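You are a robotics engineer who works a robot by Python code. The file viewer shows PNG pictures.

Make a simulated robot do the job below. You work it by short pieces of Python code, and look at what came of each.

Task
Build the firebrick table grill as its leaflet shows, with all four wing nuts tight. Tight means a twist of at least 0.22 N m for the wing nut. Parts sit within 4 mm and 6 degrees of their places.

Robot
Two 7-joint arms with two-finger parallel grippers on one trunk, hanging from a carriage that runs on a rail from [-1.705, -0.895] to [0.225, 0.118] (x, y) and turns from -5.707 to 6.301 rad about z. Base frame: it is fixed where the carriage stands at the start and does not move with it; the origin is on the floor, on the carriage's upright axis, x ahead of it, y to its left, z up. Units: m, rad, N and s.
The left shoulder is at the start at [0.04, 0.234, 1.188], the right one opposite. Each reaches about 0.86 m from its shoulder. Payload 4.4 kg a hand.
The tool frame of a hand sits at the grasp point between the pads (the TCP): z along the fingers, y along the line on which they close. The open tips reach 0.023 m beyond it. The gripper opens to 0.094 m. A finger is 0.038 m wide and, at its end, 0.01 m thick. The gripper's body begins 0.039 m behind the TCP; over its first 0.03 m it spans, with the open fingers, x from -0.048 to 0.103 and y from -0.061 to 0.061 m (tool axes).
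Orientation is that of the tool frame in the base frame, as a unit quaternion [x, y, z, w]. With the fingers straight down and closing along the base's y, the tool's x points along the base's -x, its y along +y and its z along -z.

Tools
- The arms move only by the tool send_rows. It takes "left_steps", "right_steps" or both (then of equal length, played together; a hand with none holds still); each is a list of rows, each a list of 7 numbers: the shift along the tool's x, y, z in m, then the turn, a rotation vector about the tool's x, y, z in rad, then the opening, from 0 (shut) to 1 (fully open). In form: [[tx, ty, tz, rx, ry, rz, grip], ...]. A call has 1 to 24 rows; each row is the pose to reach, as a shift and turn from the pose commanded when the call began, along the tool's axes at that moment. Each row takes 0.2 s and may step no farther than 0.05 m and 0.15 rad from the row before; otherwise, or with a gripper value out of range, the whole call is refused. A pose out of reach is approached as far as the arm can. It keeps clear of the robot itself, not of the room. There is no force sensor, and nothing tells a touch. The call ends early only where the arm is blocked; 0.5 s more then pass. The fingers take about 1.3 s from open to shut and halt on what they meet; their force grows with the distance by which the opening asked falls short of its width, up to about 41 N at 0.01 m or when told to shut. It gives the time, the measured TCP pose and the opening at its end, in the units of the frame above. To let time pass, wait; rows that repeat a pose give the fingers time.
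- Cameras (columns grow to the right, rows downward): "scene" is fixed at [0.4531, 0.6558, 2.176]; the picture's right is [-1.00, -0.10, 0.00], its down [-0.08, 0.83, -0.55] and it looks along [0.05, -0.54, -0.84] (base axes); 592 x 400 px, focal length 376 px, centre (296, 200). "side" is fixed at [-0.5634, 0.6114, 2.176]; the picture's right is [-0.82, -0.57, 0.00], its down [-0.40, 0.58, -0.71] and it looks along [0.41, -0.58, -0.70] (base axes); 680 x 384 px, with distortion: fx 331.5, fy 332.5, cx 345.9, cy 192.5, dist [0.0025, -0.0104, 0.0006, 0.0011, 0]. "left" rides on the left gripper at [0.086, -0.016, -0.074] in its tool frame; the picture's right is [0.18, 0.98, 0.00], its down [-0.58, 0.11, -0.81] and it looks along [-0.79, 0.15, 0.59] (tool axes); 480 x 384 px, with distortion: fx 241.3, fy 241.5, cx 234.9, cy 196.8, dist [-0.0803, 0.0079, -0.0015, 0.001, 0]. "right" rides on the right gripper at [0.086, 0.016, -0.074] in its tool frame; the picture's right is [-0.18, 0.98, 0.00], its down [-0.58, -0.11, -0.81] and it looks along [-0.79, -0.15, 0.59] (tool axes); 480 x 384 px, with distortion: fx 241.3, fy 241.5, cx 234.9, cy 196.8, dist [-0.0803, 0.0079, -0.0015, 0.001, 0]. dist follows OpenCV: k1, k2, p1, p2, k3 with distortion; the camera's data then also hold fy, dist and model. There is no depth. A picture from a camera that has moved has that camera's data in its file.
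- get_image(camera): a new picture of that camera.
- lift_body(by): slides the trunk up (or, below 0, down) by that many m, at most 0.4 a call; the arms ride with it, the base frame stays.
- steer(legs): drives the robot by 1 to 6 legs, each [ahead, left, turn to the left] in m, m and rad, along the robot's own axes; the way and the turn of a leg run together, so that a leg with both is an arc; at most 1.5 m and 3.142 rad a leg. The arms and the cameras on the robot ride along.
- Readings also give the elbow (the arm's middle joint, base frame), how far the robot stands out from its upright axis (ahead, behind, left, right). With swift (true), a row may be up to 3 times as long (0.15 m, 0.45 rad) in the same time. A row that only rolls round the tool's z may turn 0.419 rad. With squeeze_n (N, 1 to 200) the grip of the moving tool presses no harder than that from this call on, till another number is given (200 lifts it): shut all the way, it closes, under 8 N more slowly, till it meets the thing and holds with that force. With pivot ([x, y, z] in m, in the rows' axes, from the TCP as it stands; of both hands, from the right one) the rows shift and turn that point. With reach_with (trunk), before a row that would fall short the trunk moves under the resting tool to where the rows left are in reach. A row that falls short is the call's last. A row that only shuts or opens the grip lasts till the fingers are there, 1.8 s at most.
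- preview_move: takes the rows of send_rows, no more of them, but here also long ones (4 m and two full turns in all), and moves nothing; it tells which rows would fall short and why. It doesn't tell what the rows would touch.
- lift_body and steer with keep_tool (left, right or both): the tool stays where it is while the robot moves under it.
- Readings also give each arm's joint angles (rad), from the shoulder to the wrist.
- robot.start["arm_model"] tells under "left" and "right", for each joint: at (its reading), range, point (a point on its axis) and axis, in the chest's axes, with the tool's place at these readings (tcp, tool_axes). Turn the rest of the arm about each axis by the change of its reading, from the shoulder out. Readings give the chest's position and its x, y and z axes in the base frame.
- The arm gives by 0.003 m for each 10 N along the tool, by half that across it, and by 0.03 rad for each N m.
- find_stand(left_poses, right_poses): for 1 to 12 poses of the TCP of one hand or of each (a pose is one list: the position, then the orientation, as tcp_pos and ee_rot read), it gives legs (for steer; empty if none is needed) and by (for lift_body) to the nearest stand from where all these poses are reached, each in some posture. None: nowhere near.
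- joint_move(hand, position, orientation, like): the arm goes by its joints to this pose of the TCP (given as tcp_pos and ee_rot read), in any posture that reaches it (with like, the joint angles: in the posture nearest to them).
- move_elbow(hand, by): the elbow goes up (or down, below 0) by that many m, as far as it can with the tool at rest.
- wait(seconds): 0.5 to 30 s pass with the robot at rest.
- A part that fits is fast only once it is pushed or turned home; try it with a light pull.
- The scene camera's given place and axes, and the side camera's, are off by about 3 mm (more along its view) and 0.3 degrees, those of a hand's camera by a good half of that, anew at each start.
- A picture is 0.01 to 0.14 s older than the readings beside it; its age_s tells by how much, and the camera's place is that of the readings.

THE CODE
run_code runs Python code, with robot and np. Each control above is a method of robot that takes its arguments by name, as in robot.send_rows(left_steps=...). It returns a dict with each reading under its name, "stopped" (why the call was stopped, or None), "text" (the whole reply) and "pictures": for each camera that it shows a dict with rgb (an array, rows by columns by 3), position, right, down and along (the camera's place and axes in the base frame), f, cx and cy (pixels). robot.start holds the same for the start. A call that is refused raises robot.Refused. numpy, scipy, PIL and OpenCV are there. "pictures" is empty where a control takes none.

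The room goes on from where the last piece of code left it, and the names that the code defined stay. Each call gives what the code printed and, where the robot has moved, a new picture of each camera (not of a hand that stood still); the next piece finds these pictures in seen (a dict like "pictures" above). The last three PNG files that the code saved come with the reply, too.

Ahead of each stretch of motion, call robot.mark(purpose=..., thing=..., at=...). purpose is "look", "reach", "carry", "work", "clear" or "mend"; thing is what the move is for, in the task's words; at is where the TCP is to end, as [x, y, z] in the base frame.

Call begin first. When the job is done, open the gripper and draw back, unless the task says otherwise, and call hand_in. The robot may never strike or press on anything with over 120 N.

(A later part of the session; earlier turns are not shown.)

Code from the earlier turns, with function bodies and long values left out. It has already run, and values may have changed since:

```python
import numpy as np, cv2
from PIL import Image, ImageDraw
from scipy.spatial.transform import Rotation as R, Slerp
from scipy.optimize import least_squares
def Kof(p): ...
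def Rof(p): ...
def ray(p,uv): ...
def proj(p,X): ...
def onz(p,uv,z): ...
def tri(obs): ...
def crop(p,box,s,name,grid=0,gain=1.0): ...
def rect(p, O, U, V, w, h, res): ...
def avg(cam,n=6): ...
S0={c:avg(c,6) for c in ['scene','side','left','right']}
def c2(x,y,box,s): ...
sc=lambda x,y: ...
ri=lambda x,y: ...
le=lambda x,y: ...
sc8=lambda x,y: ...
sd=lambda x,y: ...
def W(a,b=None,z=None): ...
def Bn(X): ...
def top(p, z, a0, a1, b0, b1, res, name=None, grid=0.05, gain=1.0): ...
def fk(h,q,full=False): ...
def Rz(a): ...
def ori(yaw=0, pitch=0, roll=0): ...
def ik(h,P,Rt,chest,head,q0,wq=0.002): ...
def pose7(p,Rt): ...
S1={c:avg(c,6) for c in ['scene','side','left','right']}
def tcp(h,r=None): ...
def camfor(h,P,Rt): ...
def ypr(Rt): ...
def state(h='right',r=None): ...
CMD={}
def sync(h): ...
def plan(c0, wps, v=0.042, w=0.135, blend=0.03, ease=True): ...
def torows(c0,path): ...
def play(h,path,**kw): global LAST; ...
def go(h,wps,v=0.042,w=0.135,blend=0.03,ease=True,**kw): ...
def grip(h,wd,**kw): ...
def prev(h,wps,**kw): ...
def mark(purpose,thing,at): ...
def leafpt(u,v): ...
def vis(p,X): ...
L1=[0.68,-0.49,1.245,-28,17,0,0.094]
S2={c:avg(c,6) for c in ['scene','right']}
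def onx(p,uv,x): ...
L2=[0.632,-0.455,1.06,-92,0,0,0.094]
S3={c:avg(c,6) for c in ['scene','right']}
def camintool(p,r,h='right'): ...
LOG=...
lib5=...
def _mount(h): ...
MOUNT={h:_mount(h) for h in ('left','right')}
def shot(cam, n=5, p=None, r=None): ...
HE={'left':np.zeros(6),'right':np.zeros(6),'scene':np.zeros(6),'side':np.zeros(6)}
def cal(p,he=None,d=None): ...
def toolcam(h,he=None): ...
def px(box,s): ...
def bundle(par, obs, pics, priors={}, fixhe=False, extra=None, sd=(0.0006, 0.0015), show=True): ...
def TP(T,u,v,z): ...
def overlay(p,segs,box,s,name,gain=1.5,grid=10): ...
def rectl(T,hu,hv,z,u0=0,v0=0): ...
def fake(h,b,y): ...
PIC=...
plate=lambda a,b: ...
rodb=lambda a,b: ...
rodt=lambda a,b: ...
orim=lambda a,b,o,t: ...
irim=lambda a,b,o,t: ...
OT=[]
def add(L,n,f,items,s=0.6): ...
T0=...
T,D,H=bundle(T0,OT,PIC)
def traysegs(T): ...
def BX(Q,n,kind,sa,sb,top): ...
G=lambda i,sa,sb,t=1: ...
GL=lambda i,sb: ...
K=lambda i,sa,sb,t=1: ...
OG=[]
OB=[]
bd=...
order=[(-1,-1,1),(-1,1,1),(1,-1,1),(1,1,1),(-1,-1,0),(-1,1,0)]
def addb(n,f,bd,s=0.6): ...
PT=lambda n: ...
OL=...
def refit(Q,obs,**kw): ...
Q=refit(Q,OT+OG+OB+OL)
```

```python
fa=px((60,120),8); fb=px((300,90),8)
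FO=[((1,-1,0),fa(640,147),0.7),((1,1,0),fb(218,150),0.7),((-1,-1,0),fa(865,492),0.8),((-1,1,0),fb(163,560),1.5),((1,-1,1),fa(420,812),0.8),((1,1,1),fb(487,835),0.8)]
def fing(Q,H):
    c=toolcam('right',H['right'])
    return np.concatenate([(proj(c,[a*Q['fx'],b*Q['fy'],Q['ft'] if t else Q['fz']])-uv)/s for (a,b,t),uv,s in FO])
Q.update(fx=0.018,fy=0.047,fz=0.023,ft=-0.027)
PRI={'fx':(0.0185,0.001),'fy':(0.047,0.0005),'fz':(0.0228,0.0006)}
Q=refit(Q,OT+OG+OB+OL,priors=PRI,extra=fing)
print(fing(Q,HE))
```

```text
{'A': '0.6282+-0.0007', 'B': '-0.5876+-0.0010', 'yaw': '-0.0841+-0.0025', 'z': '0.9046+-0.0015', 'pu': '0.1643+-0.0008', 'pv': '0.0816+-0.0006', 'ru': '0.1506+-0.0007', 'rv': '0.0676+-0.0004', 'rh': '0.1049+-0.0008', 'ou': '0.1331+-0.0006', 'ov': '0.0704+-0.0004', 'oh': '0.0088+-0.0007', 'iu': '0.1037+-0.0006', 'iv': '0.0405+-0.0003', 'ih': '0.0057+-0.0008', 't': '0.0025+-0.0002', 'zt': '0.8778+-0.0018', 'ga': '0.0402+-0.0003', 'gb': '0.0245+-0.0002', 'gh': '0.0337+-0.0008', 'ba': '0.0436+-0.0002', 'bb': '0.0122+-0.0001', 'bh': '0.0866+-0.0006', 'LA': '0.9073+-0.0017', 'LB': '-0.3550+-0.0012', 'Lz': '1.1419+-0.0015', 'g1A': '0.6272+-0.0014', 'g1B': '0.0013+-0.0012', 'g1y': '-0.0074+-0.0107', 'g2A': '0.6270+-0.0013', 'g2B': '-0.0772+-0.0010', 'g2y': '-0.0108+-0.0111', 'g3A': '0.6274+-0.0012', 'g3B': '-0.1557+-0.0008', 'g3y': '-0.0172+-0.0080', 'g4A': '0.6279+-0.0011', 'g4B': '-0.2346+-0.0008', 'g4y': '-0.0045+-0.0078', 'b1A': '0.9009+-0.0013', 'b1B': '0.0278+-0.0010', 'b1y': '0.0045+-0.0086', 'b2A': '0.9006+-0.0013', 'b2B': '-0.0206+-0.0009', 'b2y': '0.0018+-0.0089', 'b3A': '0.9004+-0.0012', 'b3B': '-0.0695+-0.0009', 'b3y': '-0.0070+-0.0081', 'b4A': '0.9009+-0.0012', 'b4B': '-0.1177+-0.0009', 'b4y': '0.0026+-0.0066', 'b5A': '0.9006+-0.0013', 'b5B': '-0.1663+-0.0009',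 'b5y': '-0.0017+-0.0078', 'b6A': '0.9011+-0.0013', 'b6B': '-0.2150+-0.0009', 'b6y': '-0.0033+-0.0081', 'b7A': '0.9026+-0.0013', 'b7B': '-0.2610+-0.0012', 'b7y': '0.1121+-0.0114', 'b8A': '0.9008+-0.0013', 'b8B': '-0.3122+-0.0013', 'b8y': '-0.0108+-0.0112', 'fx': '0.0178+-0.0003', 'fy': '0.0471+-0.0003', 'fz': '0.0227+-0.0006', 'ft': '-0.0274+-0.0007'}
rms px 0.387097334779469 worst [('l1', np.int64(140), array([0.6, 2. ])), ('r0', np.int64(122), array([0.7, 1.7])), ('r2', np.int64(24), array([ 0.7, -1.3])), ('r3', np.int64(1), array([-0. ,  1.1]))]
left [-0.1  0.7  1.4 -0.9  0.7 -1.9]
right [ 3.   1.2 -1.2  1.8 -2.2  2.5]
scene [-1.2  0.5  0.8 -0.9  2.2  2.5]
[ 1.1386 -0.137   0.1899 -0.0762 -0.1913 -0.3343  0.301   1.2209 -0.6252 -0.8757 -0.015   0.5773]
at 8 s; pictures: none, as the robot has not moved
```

```python
def truepose(n):
    c=cal(PIC[n]); return np.r_[Bn(c['Pc']),ypr(c['Rc'])]
for n,c in [('r1',LOG[0][0]),('r2',LOG[1][0]),('r3',LOG[2][0])]:
    print(n,np.round((truepose(n)-c)*[1000,1000,1000,1,1,1],2))
off=np.mean([truepose(n)-c for n,c in [('r2',LOG[1][0]),('r3',LOG[2][0])]],0); off[3:]*=0.5
CMD['right'][:6]+=off; print(CMD['right'])
g=[0.6277,-0.2346,0.957,-90.3,0,0,0.094]
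mark('reach','grate',[0.6277,-0.2346,0.92])
go('right',[[0.629,-0.35,1.055,-91,0,0,0.094],[0.6277,-0.2346,0.99,-90.3,0,0,0.094],g],blend=0.05)
PIC['g4']=shot('right')
def boxsegs(Q,n,k):
    c=[(1,1),(1,-1),(-1,-1),(-1,1),(1,1)]
    return [[BX(Q,n,k,a,b,1) for a,b in c]]+[[BX(Q,n,k,a,b,1),BX(Q,n,k,a,b,0)] for a,b in c[:4]]
overlay(PIC['g4'],boxsegs(Q,'g4','g')+boxsegs(Q,'g3','g'),(110,0,390,230),5,'a.png',gain=1.5)
```

```text
r1 [-0.63  0.24 -0.71  0.02  0.03  0.05]
r2 [-1.45  1.85 -1.71  0.19 -0.25 -0.17]
r3 [-2.47  1.11 -1.85  0.11  0.17 -0.2 ]
[  0.63    -0.4535   1.0582 -91.9247  -0.0199  -0.0923   0.094 ]
right tcp [ 0.6281 -0.2358  0.9579] ypr [-90.47  -0.     0.  ] w 0.094 q [1.604, 1.0, -1.838, 2.288, -1.719, 1.381, -0.264] elb [ 0.513 -0.536  1.187] t 10.2 stopped None
at 10 s; pictures: scene, right, side, a.png
```

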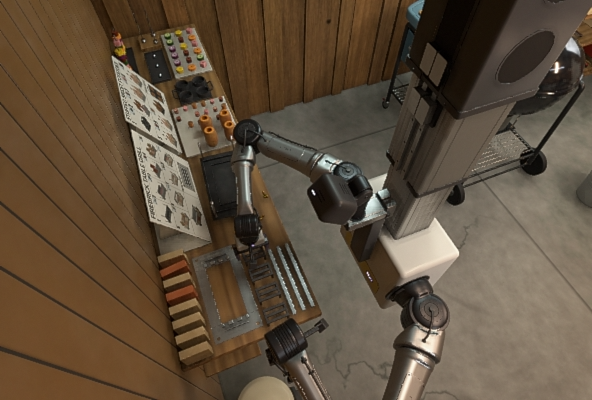

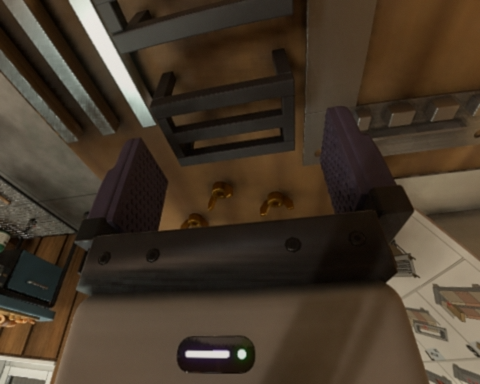

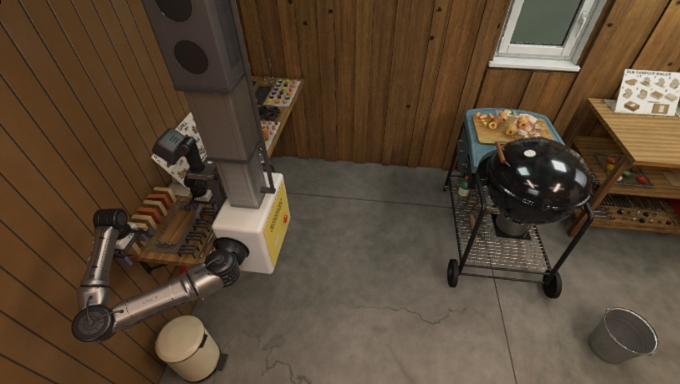

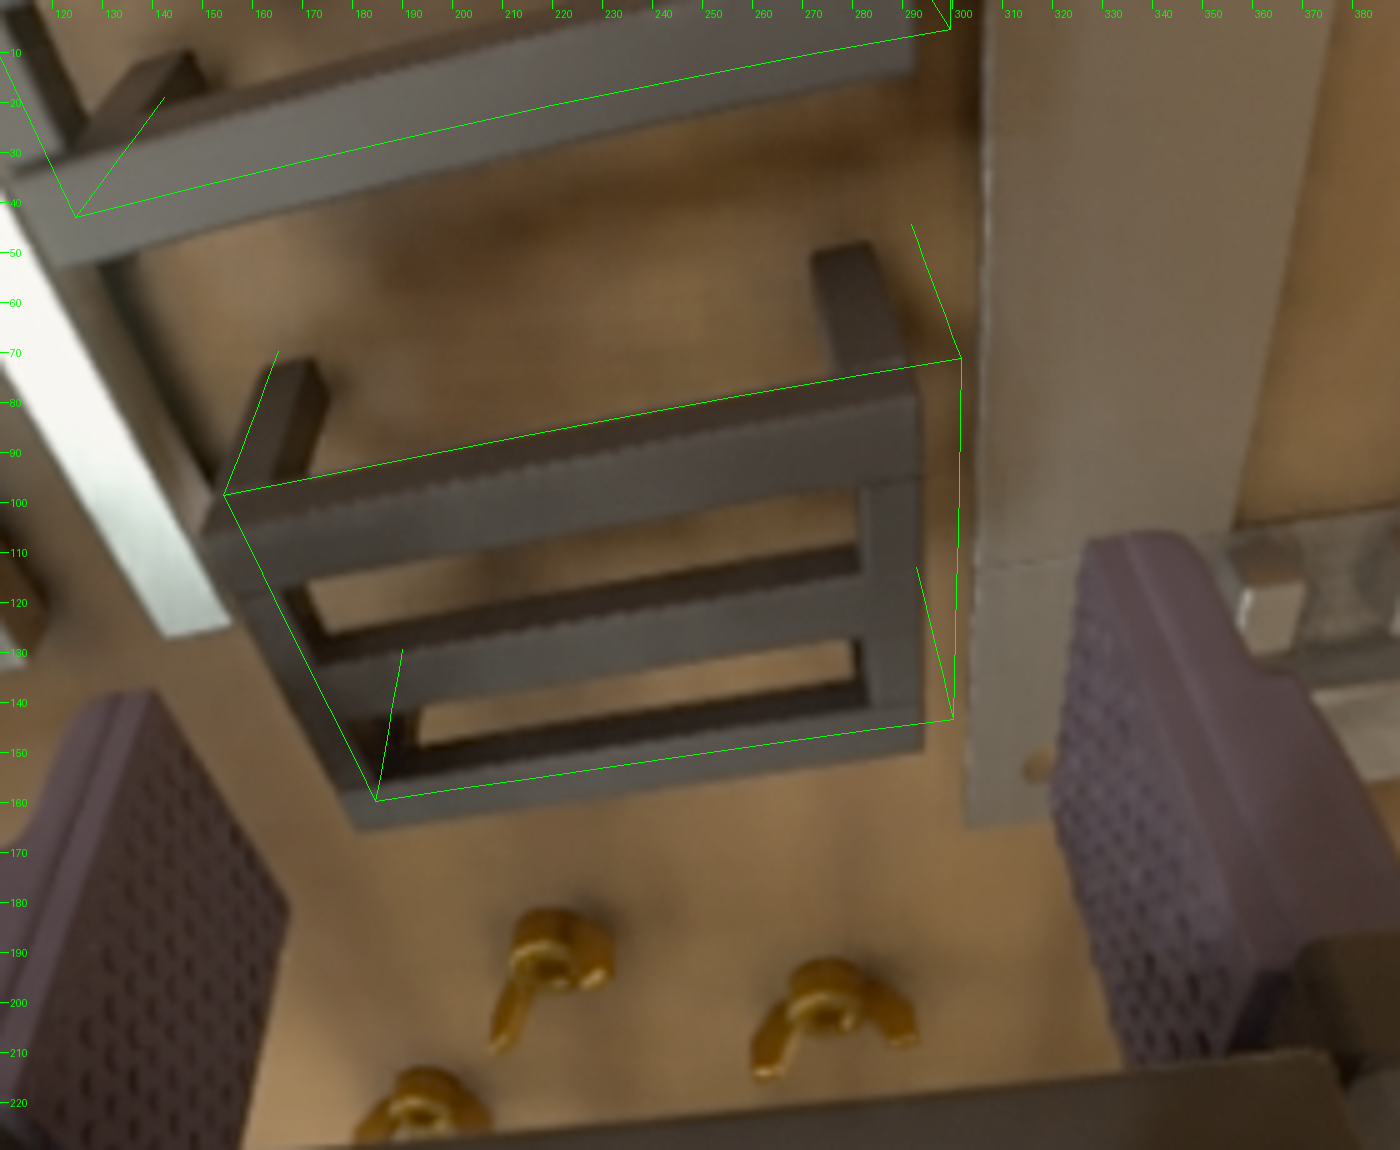

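```python
OG=[(n,fn,uv,1.3) for n,fn,uv,s in OG]
add(OG,'g4',px((110,0),5),[(G(4,-1,1),(203,540)),(G(4,1,1),(919,393)),(G(4,1,-1),(925,750)),(G(4,-1,-1),(358,833)),(G(4,-1,1,0),(272,362)),(G(4,1,1,0),(871,240)),(G(3,-1,-1),(62,269)),(G(3,1,-1),(916,75))],0.5)
Q=refit(Q,OT+OG+OB+OL,priors=PRI,extra=fing)
print(truepose('g4'),CMD['right'])
overlay(PIC['g4'],boxsegs(Q,'g4','g')+boxsegs(Q,'g3','g'),(110,0,390,230),5,'a.png',gain=1.5)
crop(PIC['g4'],(290,60,480,220),7,'b.png',grid=10,gain=1.5)
```

```text
{'A': '0.6281+-0.0007', 'B': '-0.5874+-0.0010', 'yaw': '-0.0845+-0.0025', 'z': '0.9048+-0.0015', 'pu': '0.1642+-0.0008', 'pv': '0.0815+-0.0006', 'ru': '0.1505+-0.0007', 'rv': '0.0675+-0.0004', 'rh': '0.1048+-0.0008', 'ou': '0.1330+-0.0006', 'ov': '0.0703+-0.0004', 'oh': '0.0088+-0.0007', 'iu': '0.1037+-0.0006', 'iv': '0.0405+-0.0003', 'ih': '0.0057+-0.0008', 't': '0.0025+-0.0002', 'zt': '0.8785+-0.0013', 'ga': '0.0387+-0.0003', 'gb': '0.0242+-0.0002', 'gh': '0.0383+-0.0006', 'ba': '0.0435+-0.0002', 'bb': '0.0122+-0.0001', 'bh': '0.0866+-0.0005', 'LA': '0.9069+-0.0016', 'LB': '-0.3550+-0.0012', 'Lz': '1.1421+-0.0015', 'g1A': '0.6244+-0.0016', 'g1B': '-0.0011+-0.0014', 'g1y': '-0.0094+-0.0223', 'g2A': '0.6239+-0.0016', 'g2B': '-0.0788+-0.0014', 'g2y': '-0.0076+-0.0237', 'g3A': '0.6248+-0.0006', 'g3B': '-0.1576+-0.0007', 'g3y': '-0.0057+-0.0043', 'g4A': '0.6247+-0.0005', 'g4B': '-0.2348+-0.0008', 'g4y': '0.0033+-0.0043', 'b1A': '0.9005+-0.0011', 'b1B': '0.0274+-0.0009', 'b1y': '0.0041+-0.0086', 'b2A': '0.9002+-0.0010', 'b2B': '-0.0210+-0.0009', 'b2y': '0.0017+-0.0089', 'b3A': '0.9000+-0.0010', 'b3B': '-0.0698+-0.0008', 'b3y': '-0.0076+-0.0081', 'b4A': '0.9004+-0.0010', 'b4B': '-0.1179+-0.0008', 'b4y': '0.0017+-0.0066', 'b5A': '0.9002+-0.0010', 'b5B': '-0.1664+-0.0008', 'b5y':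 '-0.0020+-0.0078', 'b6A': '0.9007+-0.0010', 'b6B': '-0.2150+-0.0009', 'b6y': '-0.0036+-0.0081', 'b7A': '0.9022+-0.0011', 'b7B': '-0.2610+-0.0010', 'b7y': '0.1120+-0.0114', 'b8A': '0.9003+-0.0010', 'b8B': '-0.3121+-0.0011', 'b8y': '-0.0109+-0.0113', 'fx': '0.0179+-0.0003', 'fy': '0.0471+-0.0003', 'fz': '0.0227+-0.0006', 'ft': '-0.0274+-0.0007'}
rms px 0.4661794076626914 worst [('l0', np.int64(51), array([0. , 2.1])), ('l1', np.int64(148), array([0.7, 2. ])), ('r0', np.int64(130), array([0.7, 1.7])), ('l0', np.int64(45), array([0.1, 1.5]))]
left [-0.7 -0.4  1.2 -1.1  0.1 -0.1]
right [ 3.1  1.3 -1.3  1.8 -2.2  2.8]
scene [-1.  -0.   0.2 -0.9  2.2  2.4]
[  0.6286  -0.235    0.9576 -90.4467   0.0606   0.0709] [  0.6277  -0.2346   0.957  -90.3      0.       0.       0.094 ]
at 10 s; pictures: a.png, b.png
```

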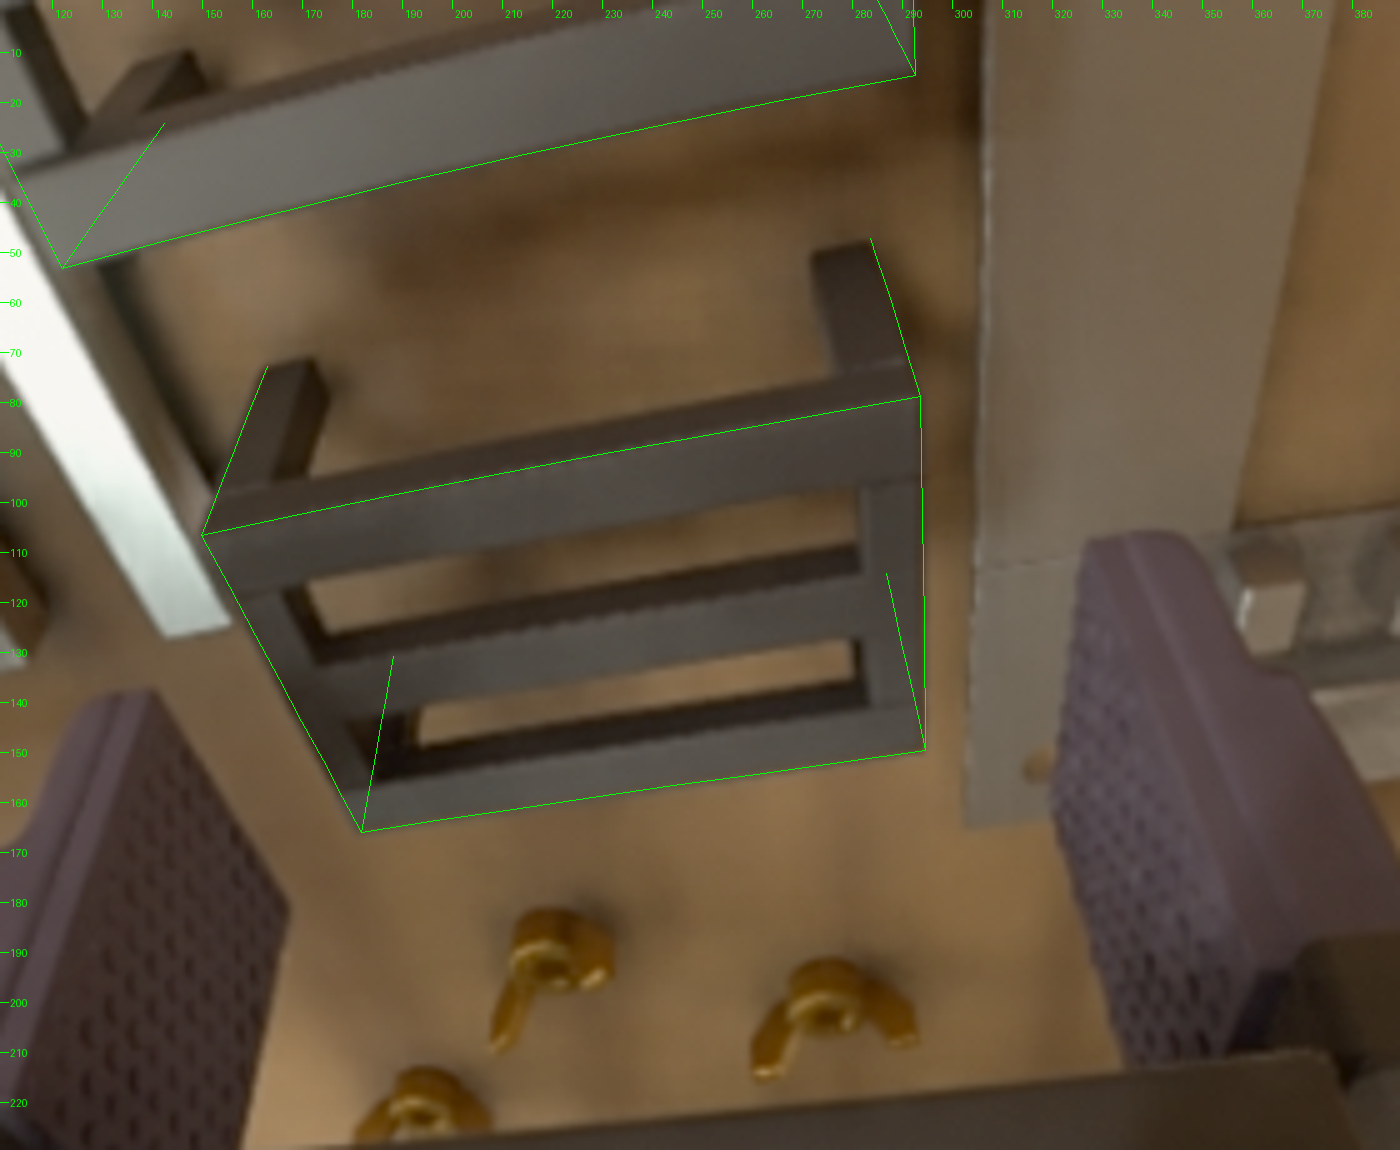

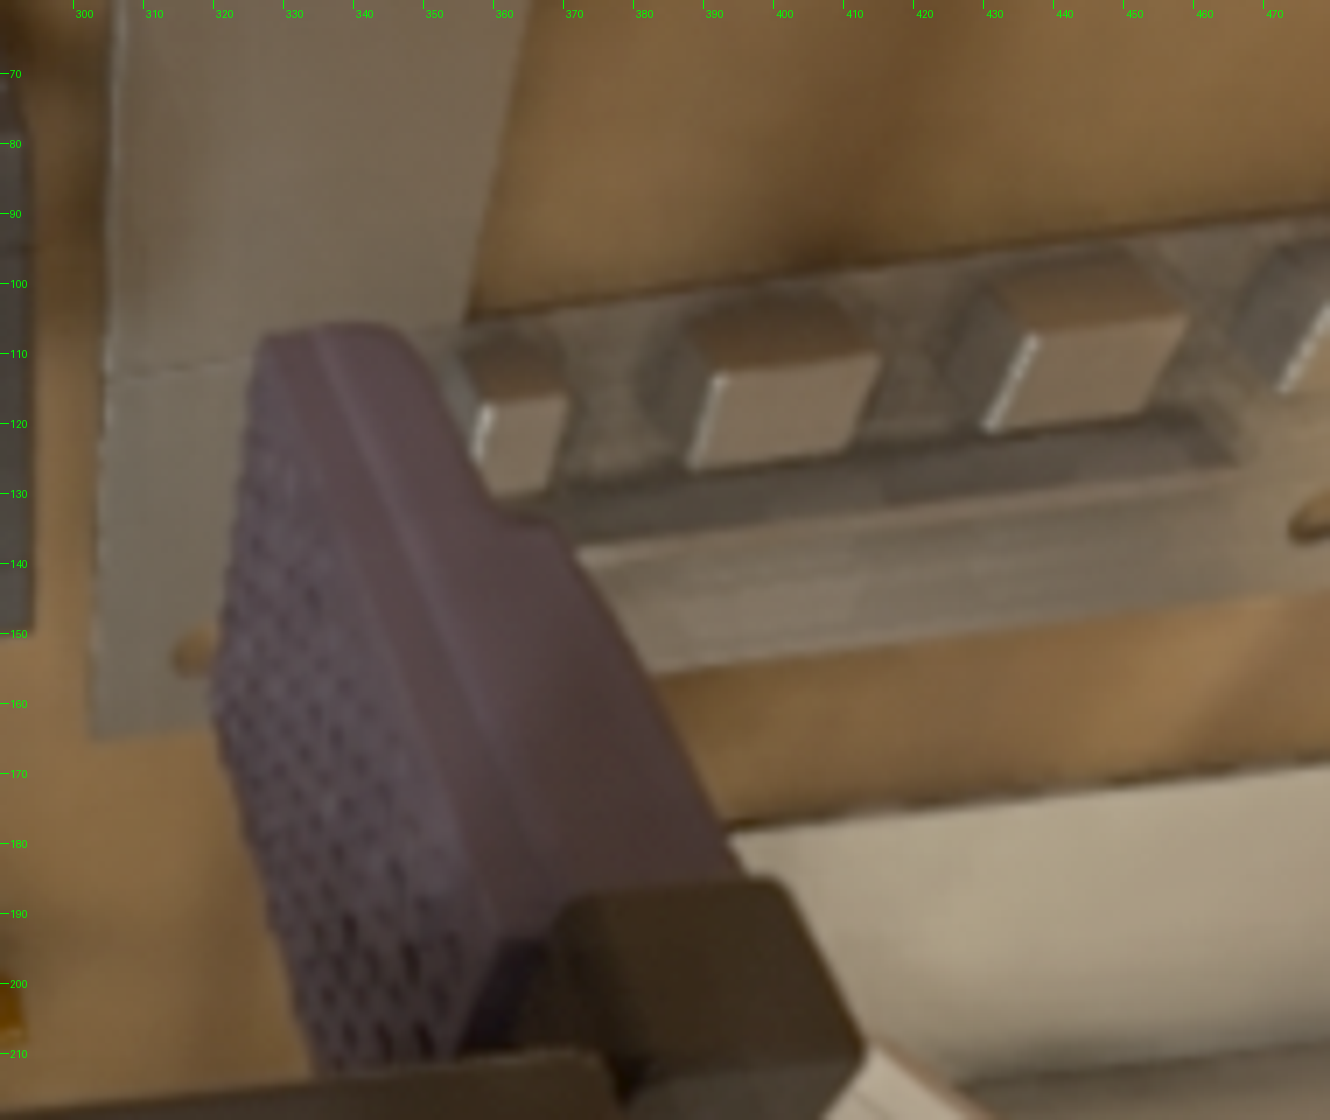

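```python
CMD['right'][:3]+=[0.0006,-0.0003,0.0004]
g=[0.6247,-0.2348,0.923,-89.9,0,0,0.094]
go('right',g)
grip('right',0.06)
PIC['g4h']=shot('right')
def TPc(u,v,z,yaw,w,pitch=0,roll=0): return list(TP(Q,u,v,z))+[yaw+np.degrees(Q['yaw']),pitch,roll,w]
zp=0.923+Q['z']-Q['zt']
h=TPc(-0.0768,0,zp+0.016,-90,0.06)
mark('carry','grate',TPc(-0.0768,0,zp,-90,0.06))
go('right',[[0.6247,-0.2348,0.995,-89.9,0,0,0.06],TPc(0.21,0,1.0,-90,0.06),TPc(-0.0768,0,0.995,-90,0.06),h],blend=0.04)
PIC['p1']=shot('right')
overlay(PIC['p1'],traysegs(Q),(110,0,390,230),5,'a.png',gain=1.8)
crop(PIC['g4h'],(110,40,390,230),5,'b.png',grid=10,gain=1.6)
```

```text
right tcp [ 0.6273 -0.2353  0.9223] ypr [-89.96   0.2    0.12] w 0.094 q [1.553, 0.983, -1.894, 2.265, -1.801, 1.321, -0.26] elb [ 0.515 -0.53   1.171] t 10.9 stopped None
right tcp [ 0.626  -0.2356  0.9226] ypr [-89.96   0.2    0.12] w 0.0787 q [1.553, 0.984, -1.894, 2.269, -1.801, 1.321, -0.258] elb [ 0.517 -0.534  1.172] t 11.8 stopped None
right tcp [ 0.6219 -0.6639  0.9662] ypr [-94.69   0.16  -0.03] w 0.0787 q [1.546, 1.6, -1.714, 1.527, -1.564, 1.403, -1.564] elb [ 0.301 -0.612  1.18 ] t 15.1 stopped None
at 15 s; pictures: scene, right, side, a.png, b.png
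```

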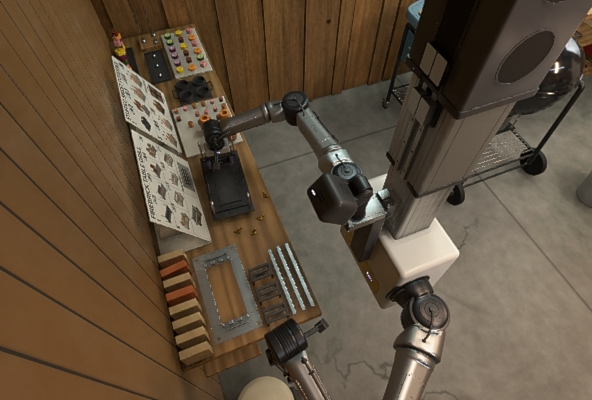

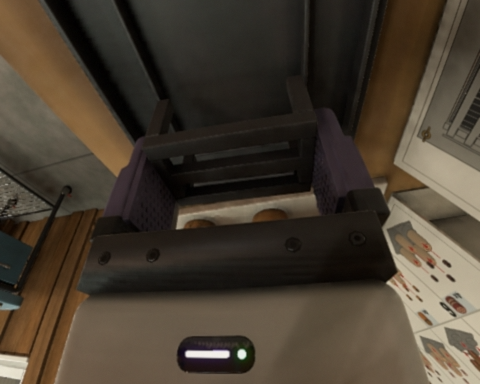

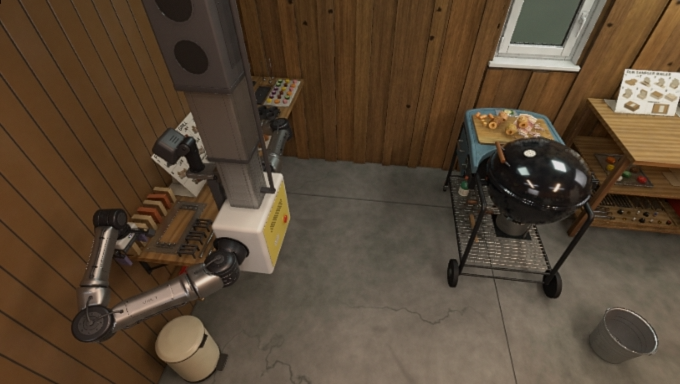

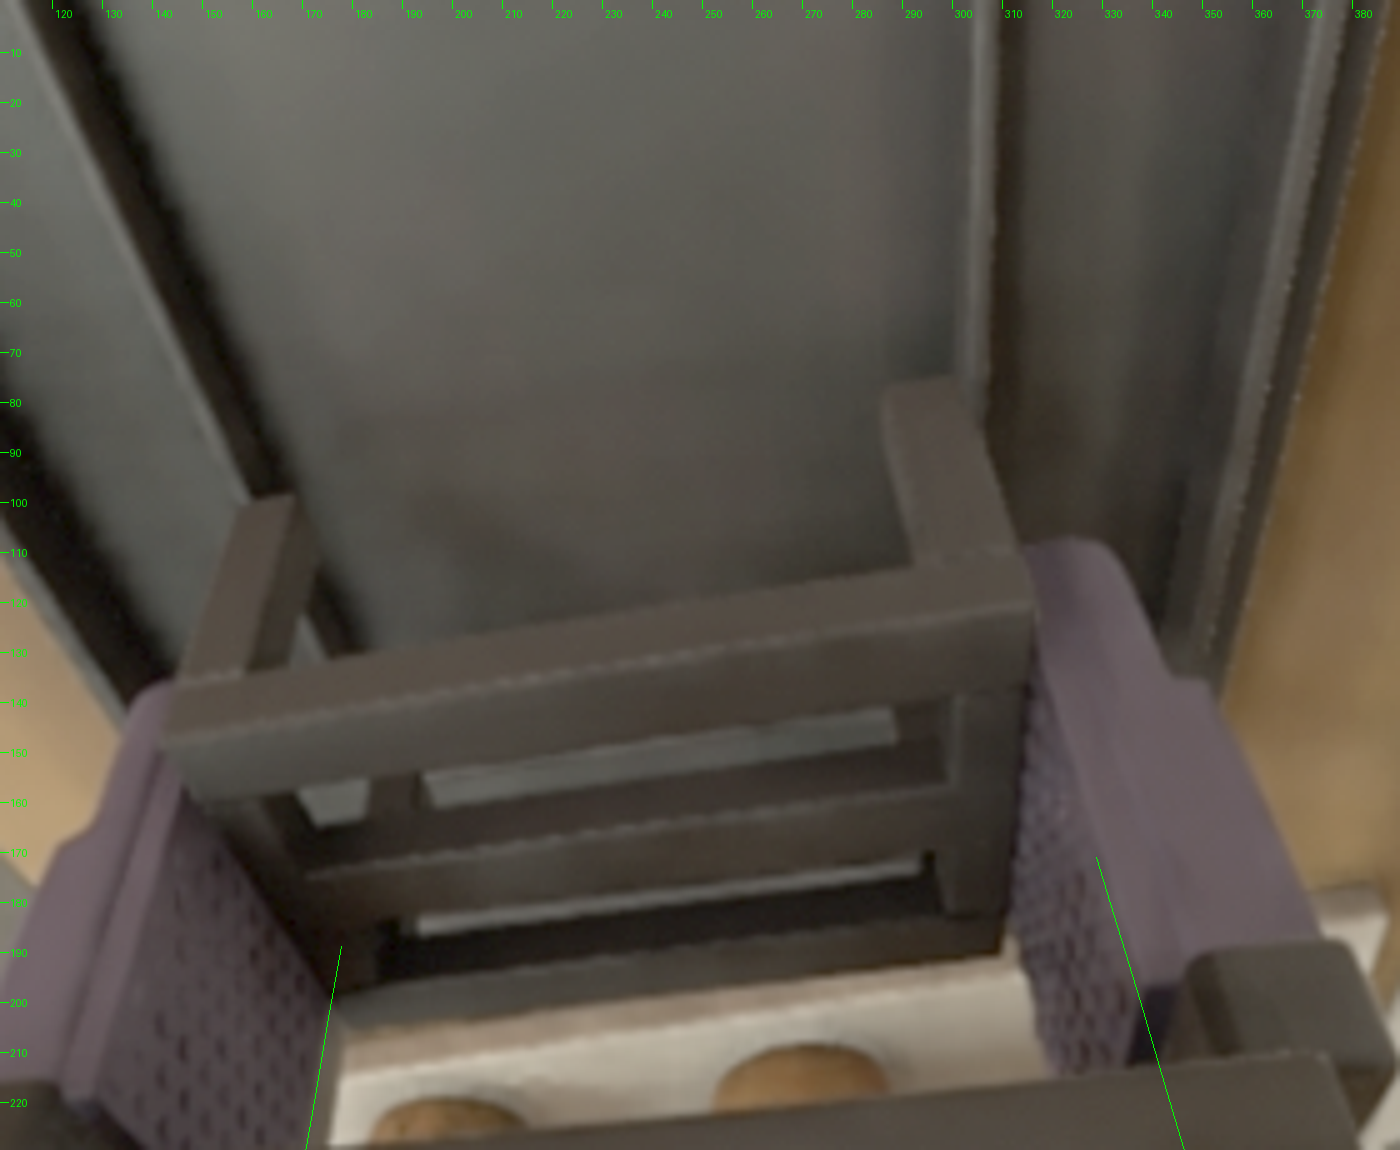

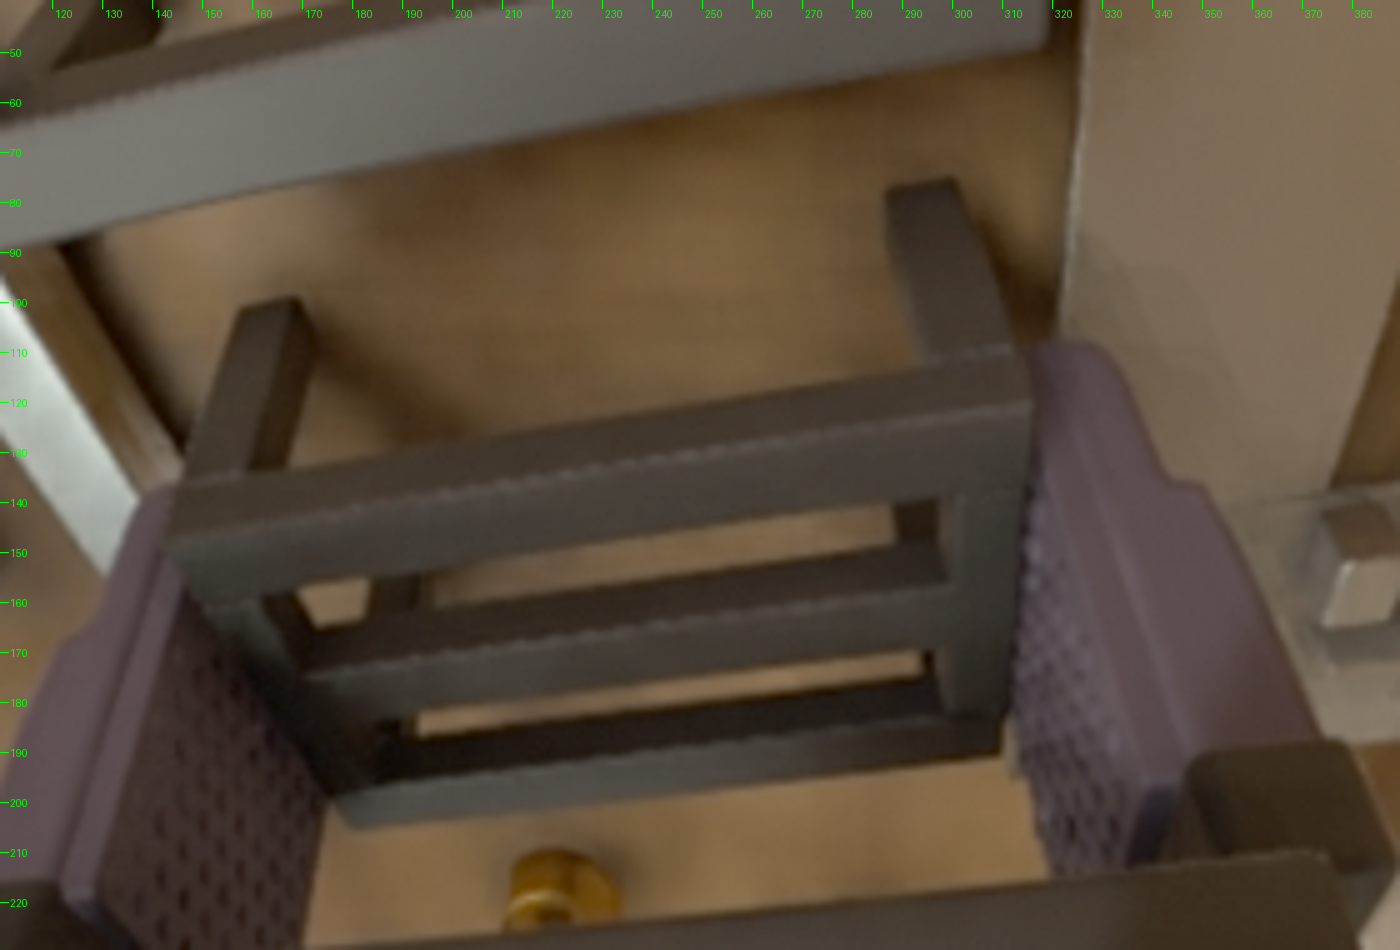

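```python
lib6=r'''
def resid(c,X,uv):
    X=np.asarray(X,float)
    if X.ndim==1: return proj(c,W(X))-uv
    X=W(X)-c['position']; n=np.cross(X[0],X[1]); n/=np.linalg.norm(n)
    v=_rayc(c,uv)@Rof(c)
    m=Rof(c)@n
    return np.array([c['f']*(v@n)/np.hypot(m[0],m[1]),0])
_RC={}
def _rayc(c,uv):
    k=(c['f'],c['cx'],float(uv[0]),float(uv[1]))
    if k not in _RC:
        K_,d=Kof(c); n=cv2.undistortPointsIter(np.array(uv,float).reshape(-1,1,2),K_,d,None,None,(3,50,1e-9)).ravel(); _RC[k]=np.r_[n,1]
    return _RC[k]
def bundle(par,obs,pics,priors={},fixhe=False,extra=None,sd=(0.0006,0.0015),show=True,free=None,fixd=False):
    names=list(par) if free is None else list(free); pn=sorted({o[0] for o in obs}); hp=[] if fixd else [n for n in pn if 'P' in pics[n] and not n.startswith('tool')]
    cams=[] if fixhe else sorted({pics[n]['cam'] for n in pn})
    x0=np.r_[[par[k] for k in names],np.concatenate([pics[n].get('d',np.zeros(6)) for n in hp]) if hp else [],np.concatenate([HE[c] for c in cams]) if cams else []]
    def un(x):
        Q=dict(par); Q.update(zip(names,x)); i=len(names)
        D={n:x[i+6*j:i+6*j+6] for j,n in enumerate(hp)}; i+=6*len(hp)
        H=dict(HE); H.update({c:x[i+6*j:i+6*j+6] for j,c in enumerate(cams)})
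        return Q,D,H
    def f(x):
        Q,D,H=un(x); C={n:cal(pics[n],H[pics[n]['cam']],D.get(n)) for n in pn}
        r=[resid(C[n],fn(Q),uv)/s for n,fn,uv,s in obs]
        r+=[D[n]/np.repeat(sd,3) for n in hp]
        r+=[H[c]/np.repeat((0.0018,0.003) if c in MOUNT else (0.004,0.005),3) for c in cams]
        r+=[[(Q[k]-m)/s] for k,(m,s) in priors.items() if k in names]
        if extra: r.append(extra(Q,H))
        return np.concatenate(r)
    s=least_squares(f,x0,x_scale=1e-3,loss='soft_l1',f_scale=2.0,method='trf',ftol=1e-5,max_nfev=15)
    Q,D,H=un(s.x); cov=np.linalg.pinv(s.jac.T@s.jac); sg=np.sqrt(np.diag(cov))
    res=s.fun[:2*len(obs)].reshape(-1,2)*np.array([o[3] for o in obs])[:,None]
    if show:
        print(', '.join('%s %.4f(%.1f)'%(k,Q[k],sg[i]*1000) for i,k in enumerate(names) if show is True or show(k)))
        print('rms px %.2f'%np.sqrt((res**2).mean()),'worst',[(obs[i][0],int(i),np.round(res[i],1)) for i in np.argsort(-np.abs(res).max(1))[:4]])
        for c in cams: print(c,np.round(H[c]*1000,1))
    return Q,D,H
def overlay(p,segs,box,s,name,gain=1.5,grid=10):
    im=crop(p,box,s,None,grid,gain); d=ImageDraw.Draw(im); c=cal(p) if 'cam' in p else p
    for sg in segs:
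        col=(0,255,0)
        if isinstance(sg,tuple): sg,col=sg
        sg=np.array(sg,float); X=W(np.concatenate([np.linspace(a,b,40) for a,b in zip(sg[:-1],sg[1:])]))
        uv=proj(c,X); cc=(X-c['position'])@Rof(c).T; ok=np.hypot(cc[:,0],cc[:,1])<1.6*cc[:,2]
        uv=(uv-box[:2]+.5)*s-.5
        for i in range(len(uv)-1):
            if ok[i] and ok[i+1]: d.line([tuple(uv[i]),tuple(uv[i+1])],fill=col)
    if name: im.save(name)
    return im
def LN(f,g): return lambda Q:np.array([f(Q),g(Q)])
for _h in ('left','right'):
    _p=dict(robot.start['pictures'][_h]); _p.update(cam=_h,P=np.zeros(3),R=np.eye(3)); PIC['tool'+_h]=_p
'''
open('lib6.py','w').write(lib6); exec(lib6)
f=px((110,40),5)
add(OG,'g4h',f,[(G(3,-1,-1),(0,250))],50)  # placeholder, no weight
OG.pop()
g3e=LN(G(3,-1,-1),G(3,1,-1))
add(OG,'g4h',f,[(G(3,1,-1),(1049,46)),(g3e,(100,229)),(g3e,(500,145))],0.5)
# held grate: same height and B as on the bench, centred between the pads
Q.update(g5A=Q['g4A'],g5y=0.0,hx=0.0,hz=0.006)
def GH(sa,sb,t=1): return lambda Q:BX(dict(Q,g5B=Q['g4B']),'g5','g',sa,sb,t)
hp_=[((-1,1,1),(163,545)),((1,1,1),(1034,402)),((1,-1,1),(1002,754)),((-1,-1,1),(355,831)),((-1,1,0),(239,309)),((1,1,0),(955,176))]
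add(OG,'g4h',f,[(GH(*k),xy) for k,xy in hp_],0.5)
GT=lambda sa,sb,t:(lambda Q:Bn([Q['hx']+sb*Q['gb'],sa*Q['ga'],Q['hz']+(1-t)*Q['gh']]))
add(OG,'toolright',f,[(GT(*k),xy) for k,xy in hp_],0.7)
f=px((110,0),5)
il=lambda b,o,t:LN(irim(1,b,o,t),irim(-1,b,o,t)); ol=lambda b,o,t:LN(orim(1,b,o,t),orim(-1,b,o,t)); pl=lambda b:LN(plate(1,b),plate(-1,b))
add(OT,'p1',f,[(il(1,0,1),(974,50)),(il(1,1,1),(998,50)),(il(1,0,1),(966,300)),(il(1,1,1),(990,300)),(il(-1,0,1),(52,50)),(il(-1,0,1),(200,385)),(il(-1,0,0),(104,50)),(il(-1,0,0),(235,385)),
   (ol(1,0,1),(1305,50)),(ol(1,1,1),(1333,50)),(ol(1,0,1),(1222,500)),(ol(1,1,1),(1245,500)),(pl(1),(1375,50)),(pl(1),(1255,550)),(ol(-1,0,1),(70,620)),(pl(-1),(60,645))],0.6)
PRI['ga']=(0.0395,0.0003)
Q=refit(Q,OT+OG+OB+OL,priors=PRI,extra=fing,show=lambda k:not(k[0]=='b' and k[1].isdigit()))
print(truepose('p1'),CMD['right']); print(truepose('g4h'))
overlay(PIC['p1'],traysegs(Q),(80,0,390,230),4,'a.png',gain=1.8)
```

```text
A 0.6283(0.4), B -0.5870(0.9), yaw -0.0850(2.1), z 0.9048(1.2), pu 0.1638(0.7), pv 0.0813(0.5), ru 0.1502(0.6), rv 0.0676(0.4), rh 0.1053(0.7), ou 0.1328(0.6), ov 0.0704(0.4), oh 0.0101(0.7), iu 0.1038(0.5), iv 0.0407(0.3), ih 0.0075(0.6), t 0.0025(0.2), zt 0.8786(1.0), ga 0.0389(0.2), gb 0.0242(0.2), gh 0.0378(0.4), ba 0.0435(0.2), bb 0.0122(0.1), bh 0.0865(0.5), LA 0.9069(1.6), LB -0.3549(1.1), Lz 1.1425(1.4), g1A 0.6247(1.6), g1B -0.0013(1.4), g1y -0.0092(22.2), g2A 0.6243(1.5), g2B -0.0790(1.4), g2y -0.0080(23.6), g3A 0.6252(0.5), g3B -0.1577(0.6), g3y -0.0044(3.1), g4A 0.6250(0.5), g4B -0.2351(0.6), g4y 0.0030(4.3), fx 0.0179(0.3), fy 0.0472(0.3), fz 0.0227(0.6), ft -0.0274(0.7), g5A 0.6261(0.5), g5y 0.0077(3.7), hx -0.0002(0.7), hz 0.0070(0.9)
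rms px 0.49 worst [('p1', 45, array([-3.1,  0. ])), ('l1', 179, array([0.7, 2. ])), ('l0', 67, array([-0.,  2.])), ('r2', 24, array([ 0.8, -1.7]))]
left [-1.  -0.4  1.3 -1.  -0.1 -0.3]
right [ 3.4  1.3 -1.4  1.  -3.5  3.1]
scene [-1.   0.2  0.6 -0.8  1.9  2. ]
[  0.6214  -0.6642   0.9654 -94.6467   0.1733  -0.0363] [  0.6217  -0.6639   0.9654 -94.8423   0.       0.       0.06  ]
[  0.6261  -0.2348   0.9235 -89.9115   0.2119   0.1611]
at 15 s; pictures: a.png
```

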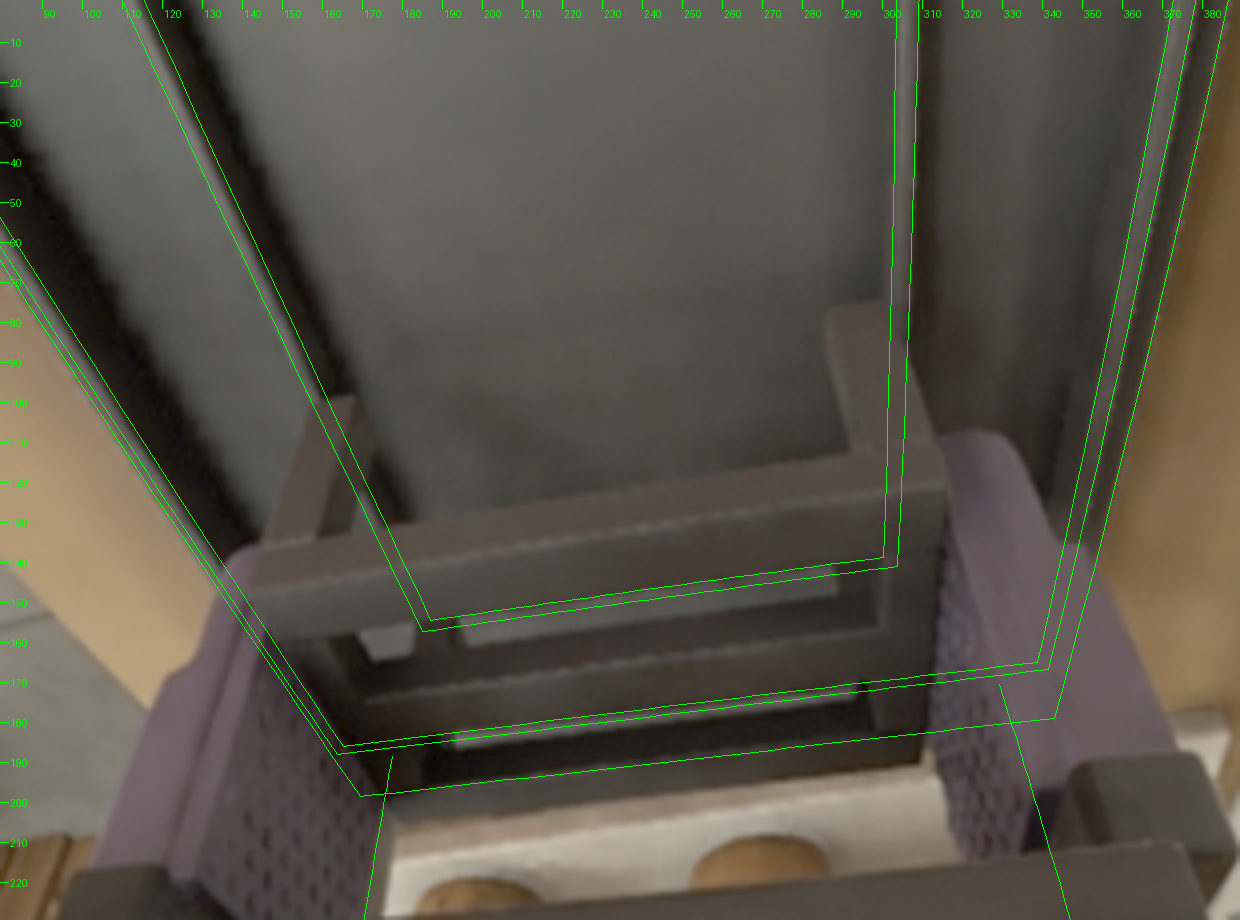

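```python
OT.pop(45)
def rebase(n,k=0.6):
    c=PIC[n]['cmd']; t=truepose(n); d=t-c[:6]; d[3]=(d[3]+180)%360-180
    CMD['right'][:6]+=k*d; return np.round(d*[1000,1000,1000,1,1,1],2)
print(rebase('p1'))
zp=0.9232+Q['z']-Q['zt']-0.0005
go('right',TPc(-0.0768,0,zp,-90,0.06),v=0.01)
PIC['p1d']=shot('right')
mark('clear','grate',TPc(-0.0768,0,0.995,-90,0.094))
grip('right',0.094)
PIC['p1o']=shot('right')
crop(PIC['p1d'],(110,40,390,230),4,'a.png',grid=10,gain=1.8)
crop(PIC['p1o'],(110,40,390,230),4,'b.png',grid=10,gain=1.8)
```

```text
[-0.28 -0.3   0.04  0.2   0.17 -0.04]
right tcp [ 0.6232 -0.6648  0.9486] ypr [-95.26   0.1    0.06] w 0.0787 q [1.515, 1.592, -1.731, 1.52, -1.559, 1.353, -1.555] elb [ 0.308 -0.608  1.182] t 16.7 stopped None
right tcp [ 0.622  -0.6645  0.9487] ypr [-95.26   0.1    0.06] w 0.094 q [1.513, 1.59, -1.733, 1.518, -1.559, 1.351, -1.555] elb [ 0.309 -0.612  1.181] t 17.4 stopped None
at 17 s; pictures: scene, right, side, a.png, b.png
```

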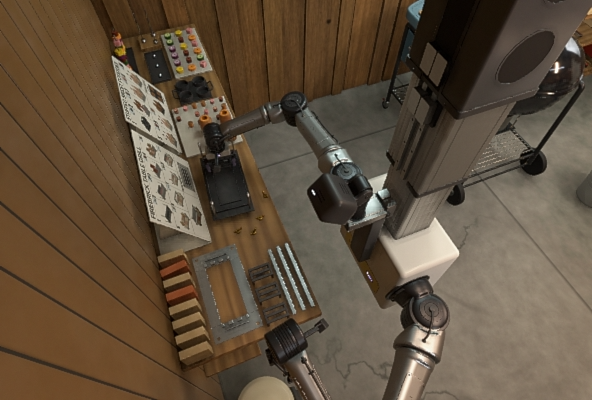

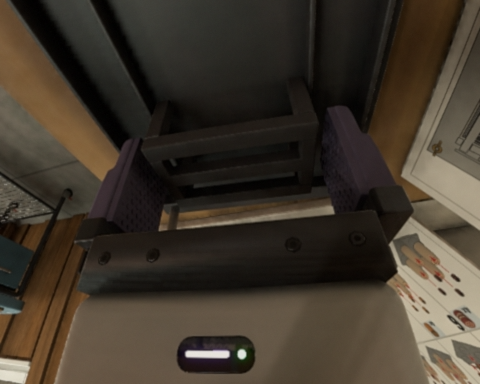

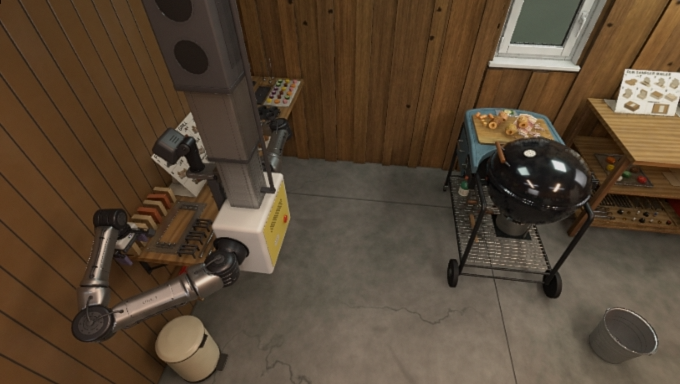

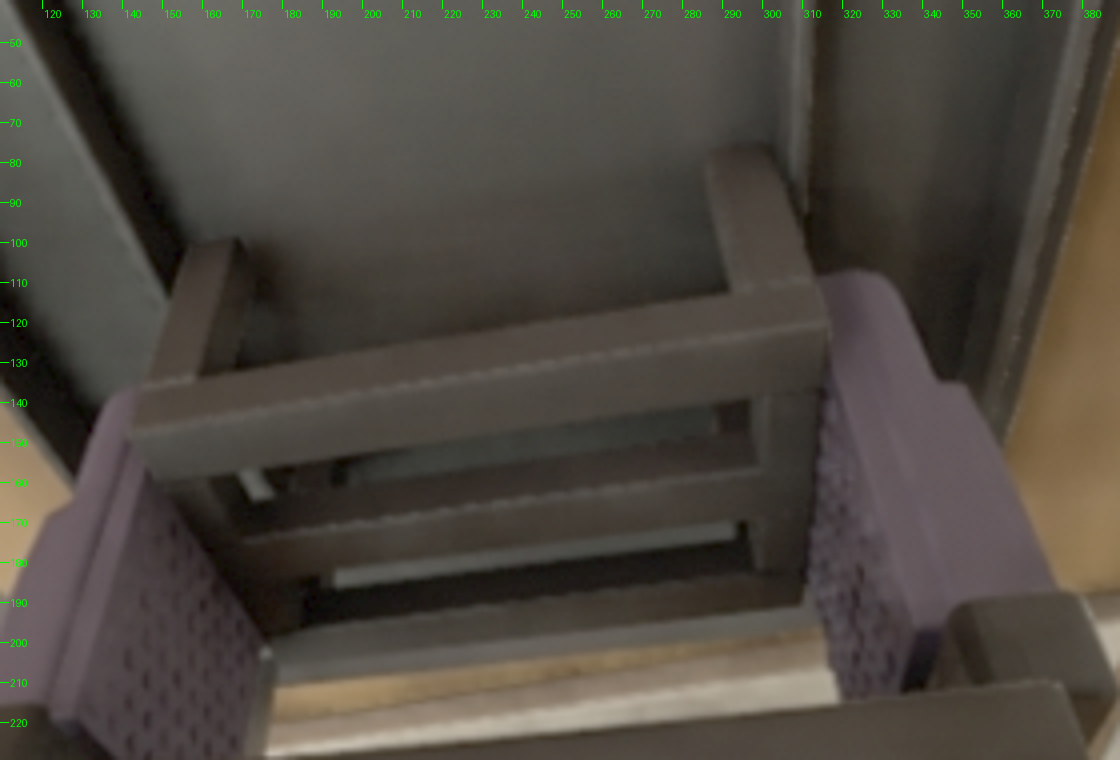

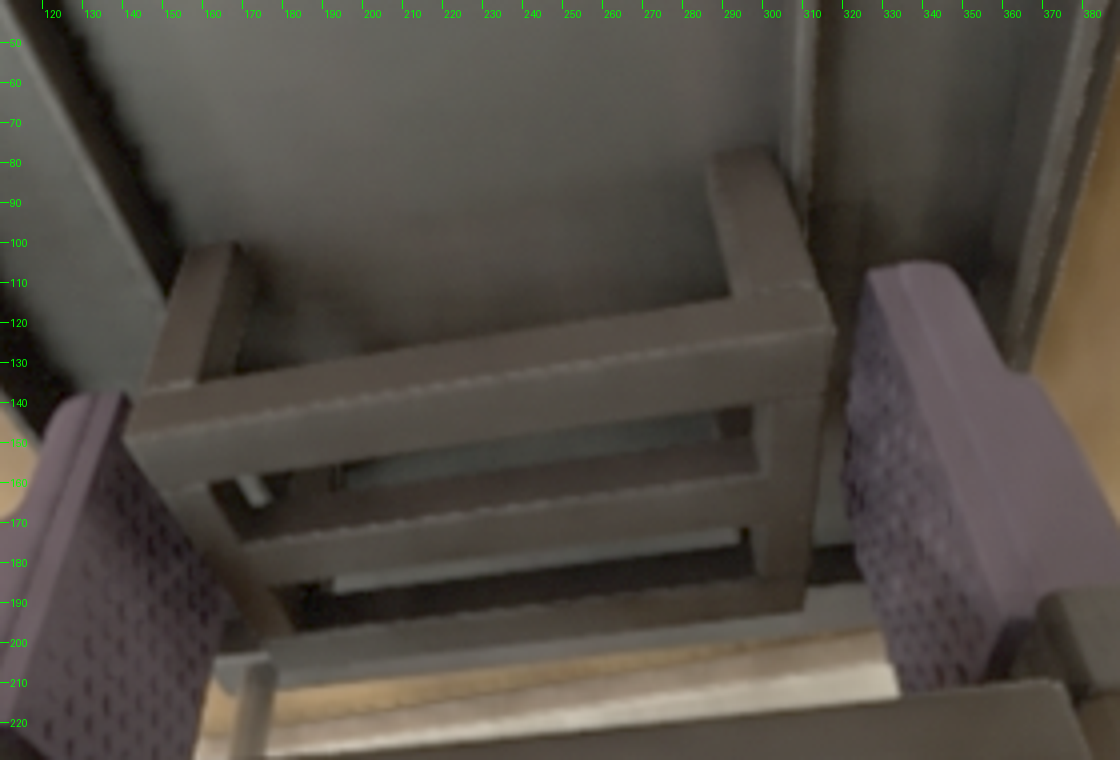

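```python
def grate_fetch(gA,gB,u,name):
    c=CMD['right'].copy(); c[2]+=0.045
    g=[gA,gB,0.923,-90,0,0,0.094]
    mark('reach','grate',g)
    go('right',[c,TPc(0.11,0,1.052,-90,0.094),TPc(0.2,0,1.05,-90,0.094),[gA,gB,0.985,-90,0,0,0.094],g],blend=0.04)
    grip('right',0.06)
    PIC[name+'h']=shot('right')
    mark('carry','grate',TPc(u,0,zp,-90,0.06))
    go('right',[[gA,gB,0.99,-90,0,0,0.06],TPc(0.21,0,1.005,-90,0.06),TPc(u+0.01,0,1.0,-90,0.06),TPc(u+0.004,0,zp+0.014,-90,0.06)],blend=0.035)
    PIC[name]=shot('right')
    print(truepose(name+'h'),truepose(name),CMD['right'])
    overlay(PIC[name],traysegs(Q),(80,0,390,230),4,'a.png',gain=1.8)
    crop(PIC[name+'h'],(110,40,390,230),5,'b.png',grid=10,gain=1.6)
grate_fetch(0.6248,-0.1574,-0.0256,'p2')
```

```text
right tcp [ 0.626  -0.1582  0.9243] ypr [-90.37   0.29   0.18] w 0.094 q [1.428, 0.773, -1.735, 2.241, -1.822, 1.433, -0.072] elb [ 0.57  -0.472  1.138] t 21.1 stopped None
right tcp [ 0.6275 -0.1571  0.9236] ypr [-90.37   0.29   0.18] w 0.079 q [1.426, 0.773, -1.733, 2.238, -1.822, 1.433, -0.075] elb [ 0.57  -0.472  1.138] t 22.7 stopped None
right tcp [ 0.6273 -0.6095  0.9609] ypr [-95.11  -0.     0.  ] w 0.079 q [1.417, 1.595, -1.595, 1.689, -1.588, 1.393, -1.389] elb [ 0.307 -0.608  1.183] t 25.8 stopped None
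[  0.6272  -0.1569   0.923  -90.348    0.2511   0.1653] [  0.6271  -0.6091   0.9614 -94.9655  -0.0063  -0.0442] [  0.6265  -0.6085   0.9628 -94.8707   0.       0.       0.06  ]
at 26 s; pictures: scene, right, side, a.png, b.png
```

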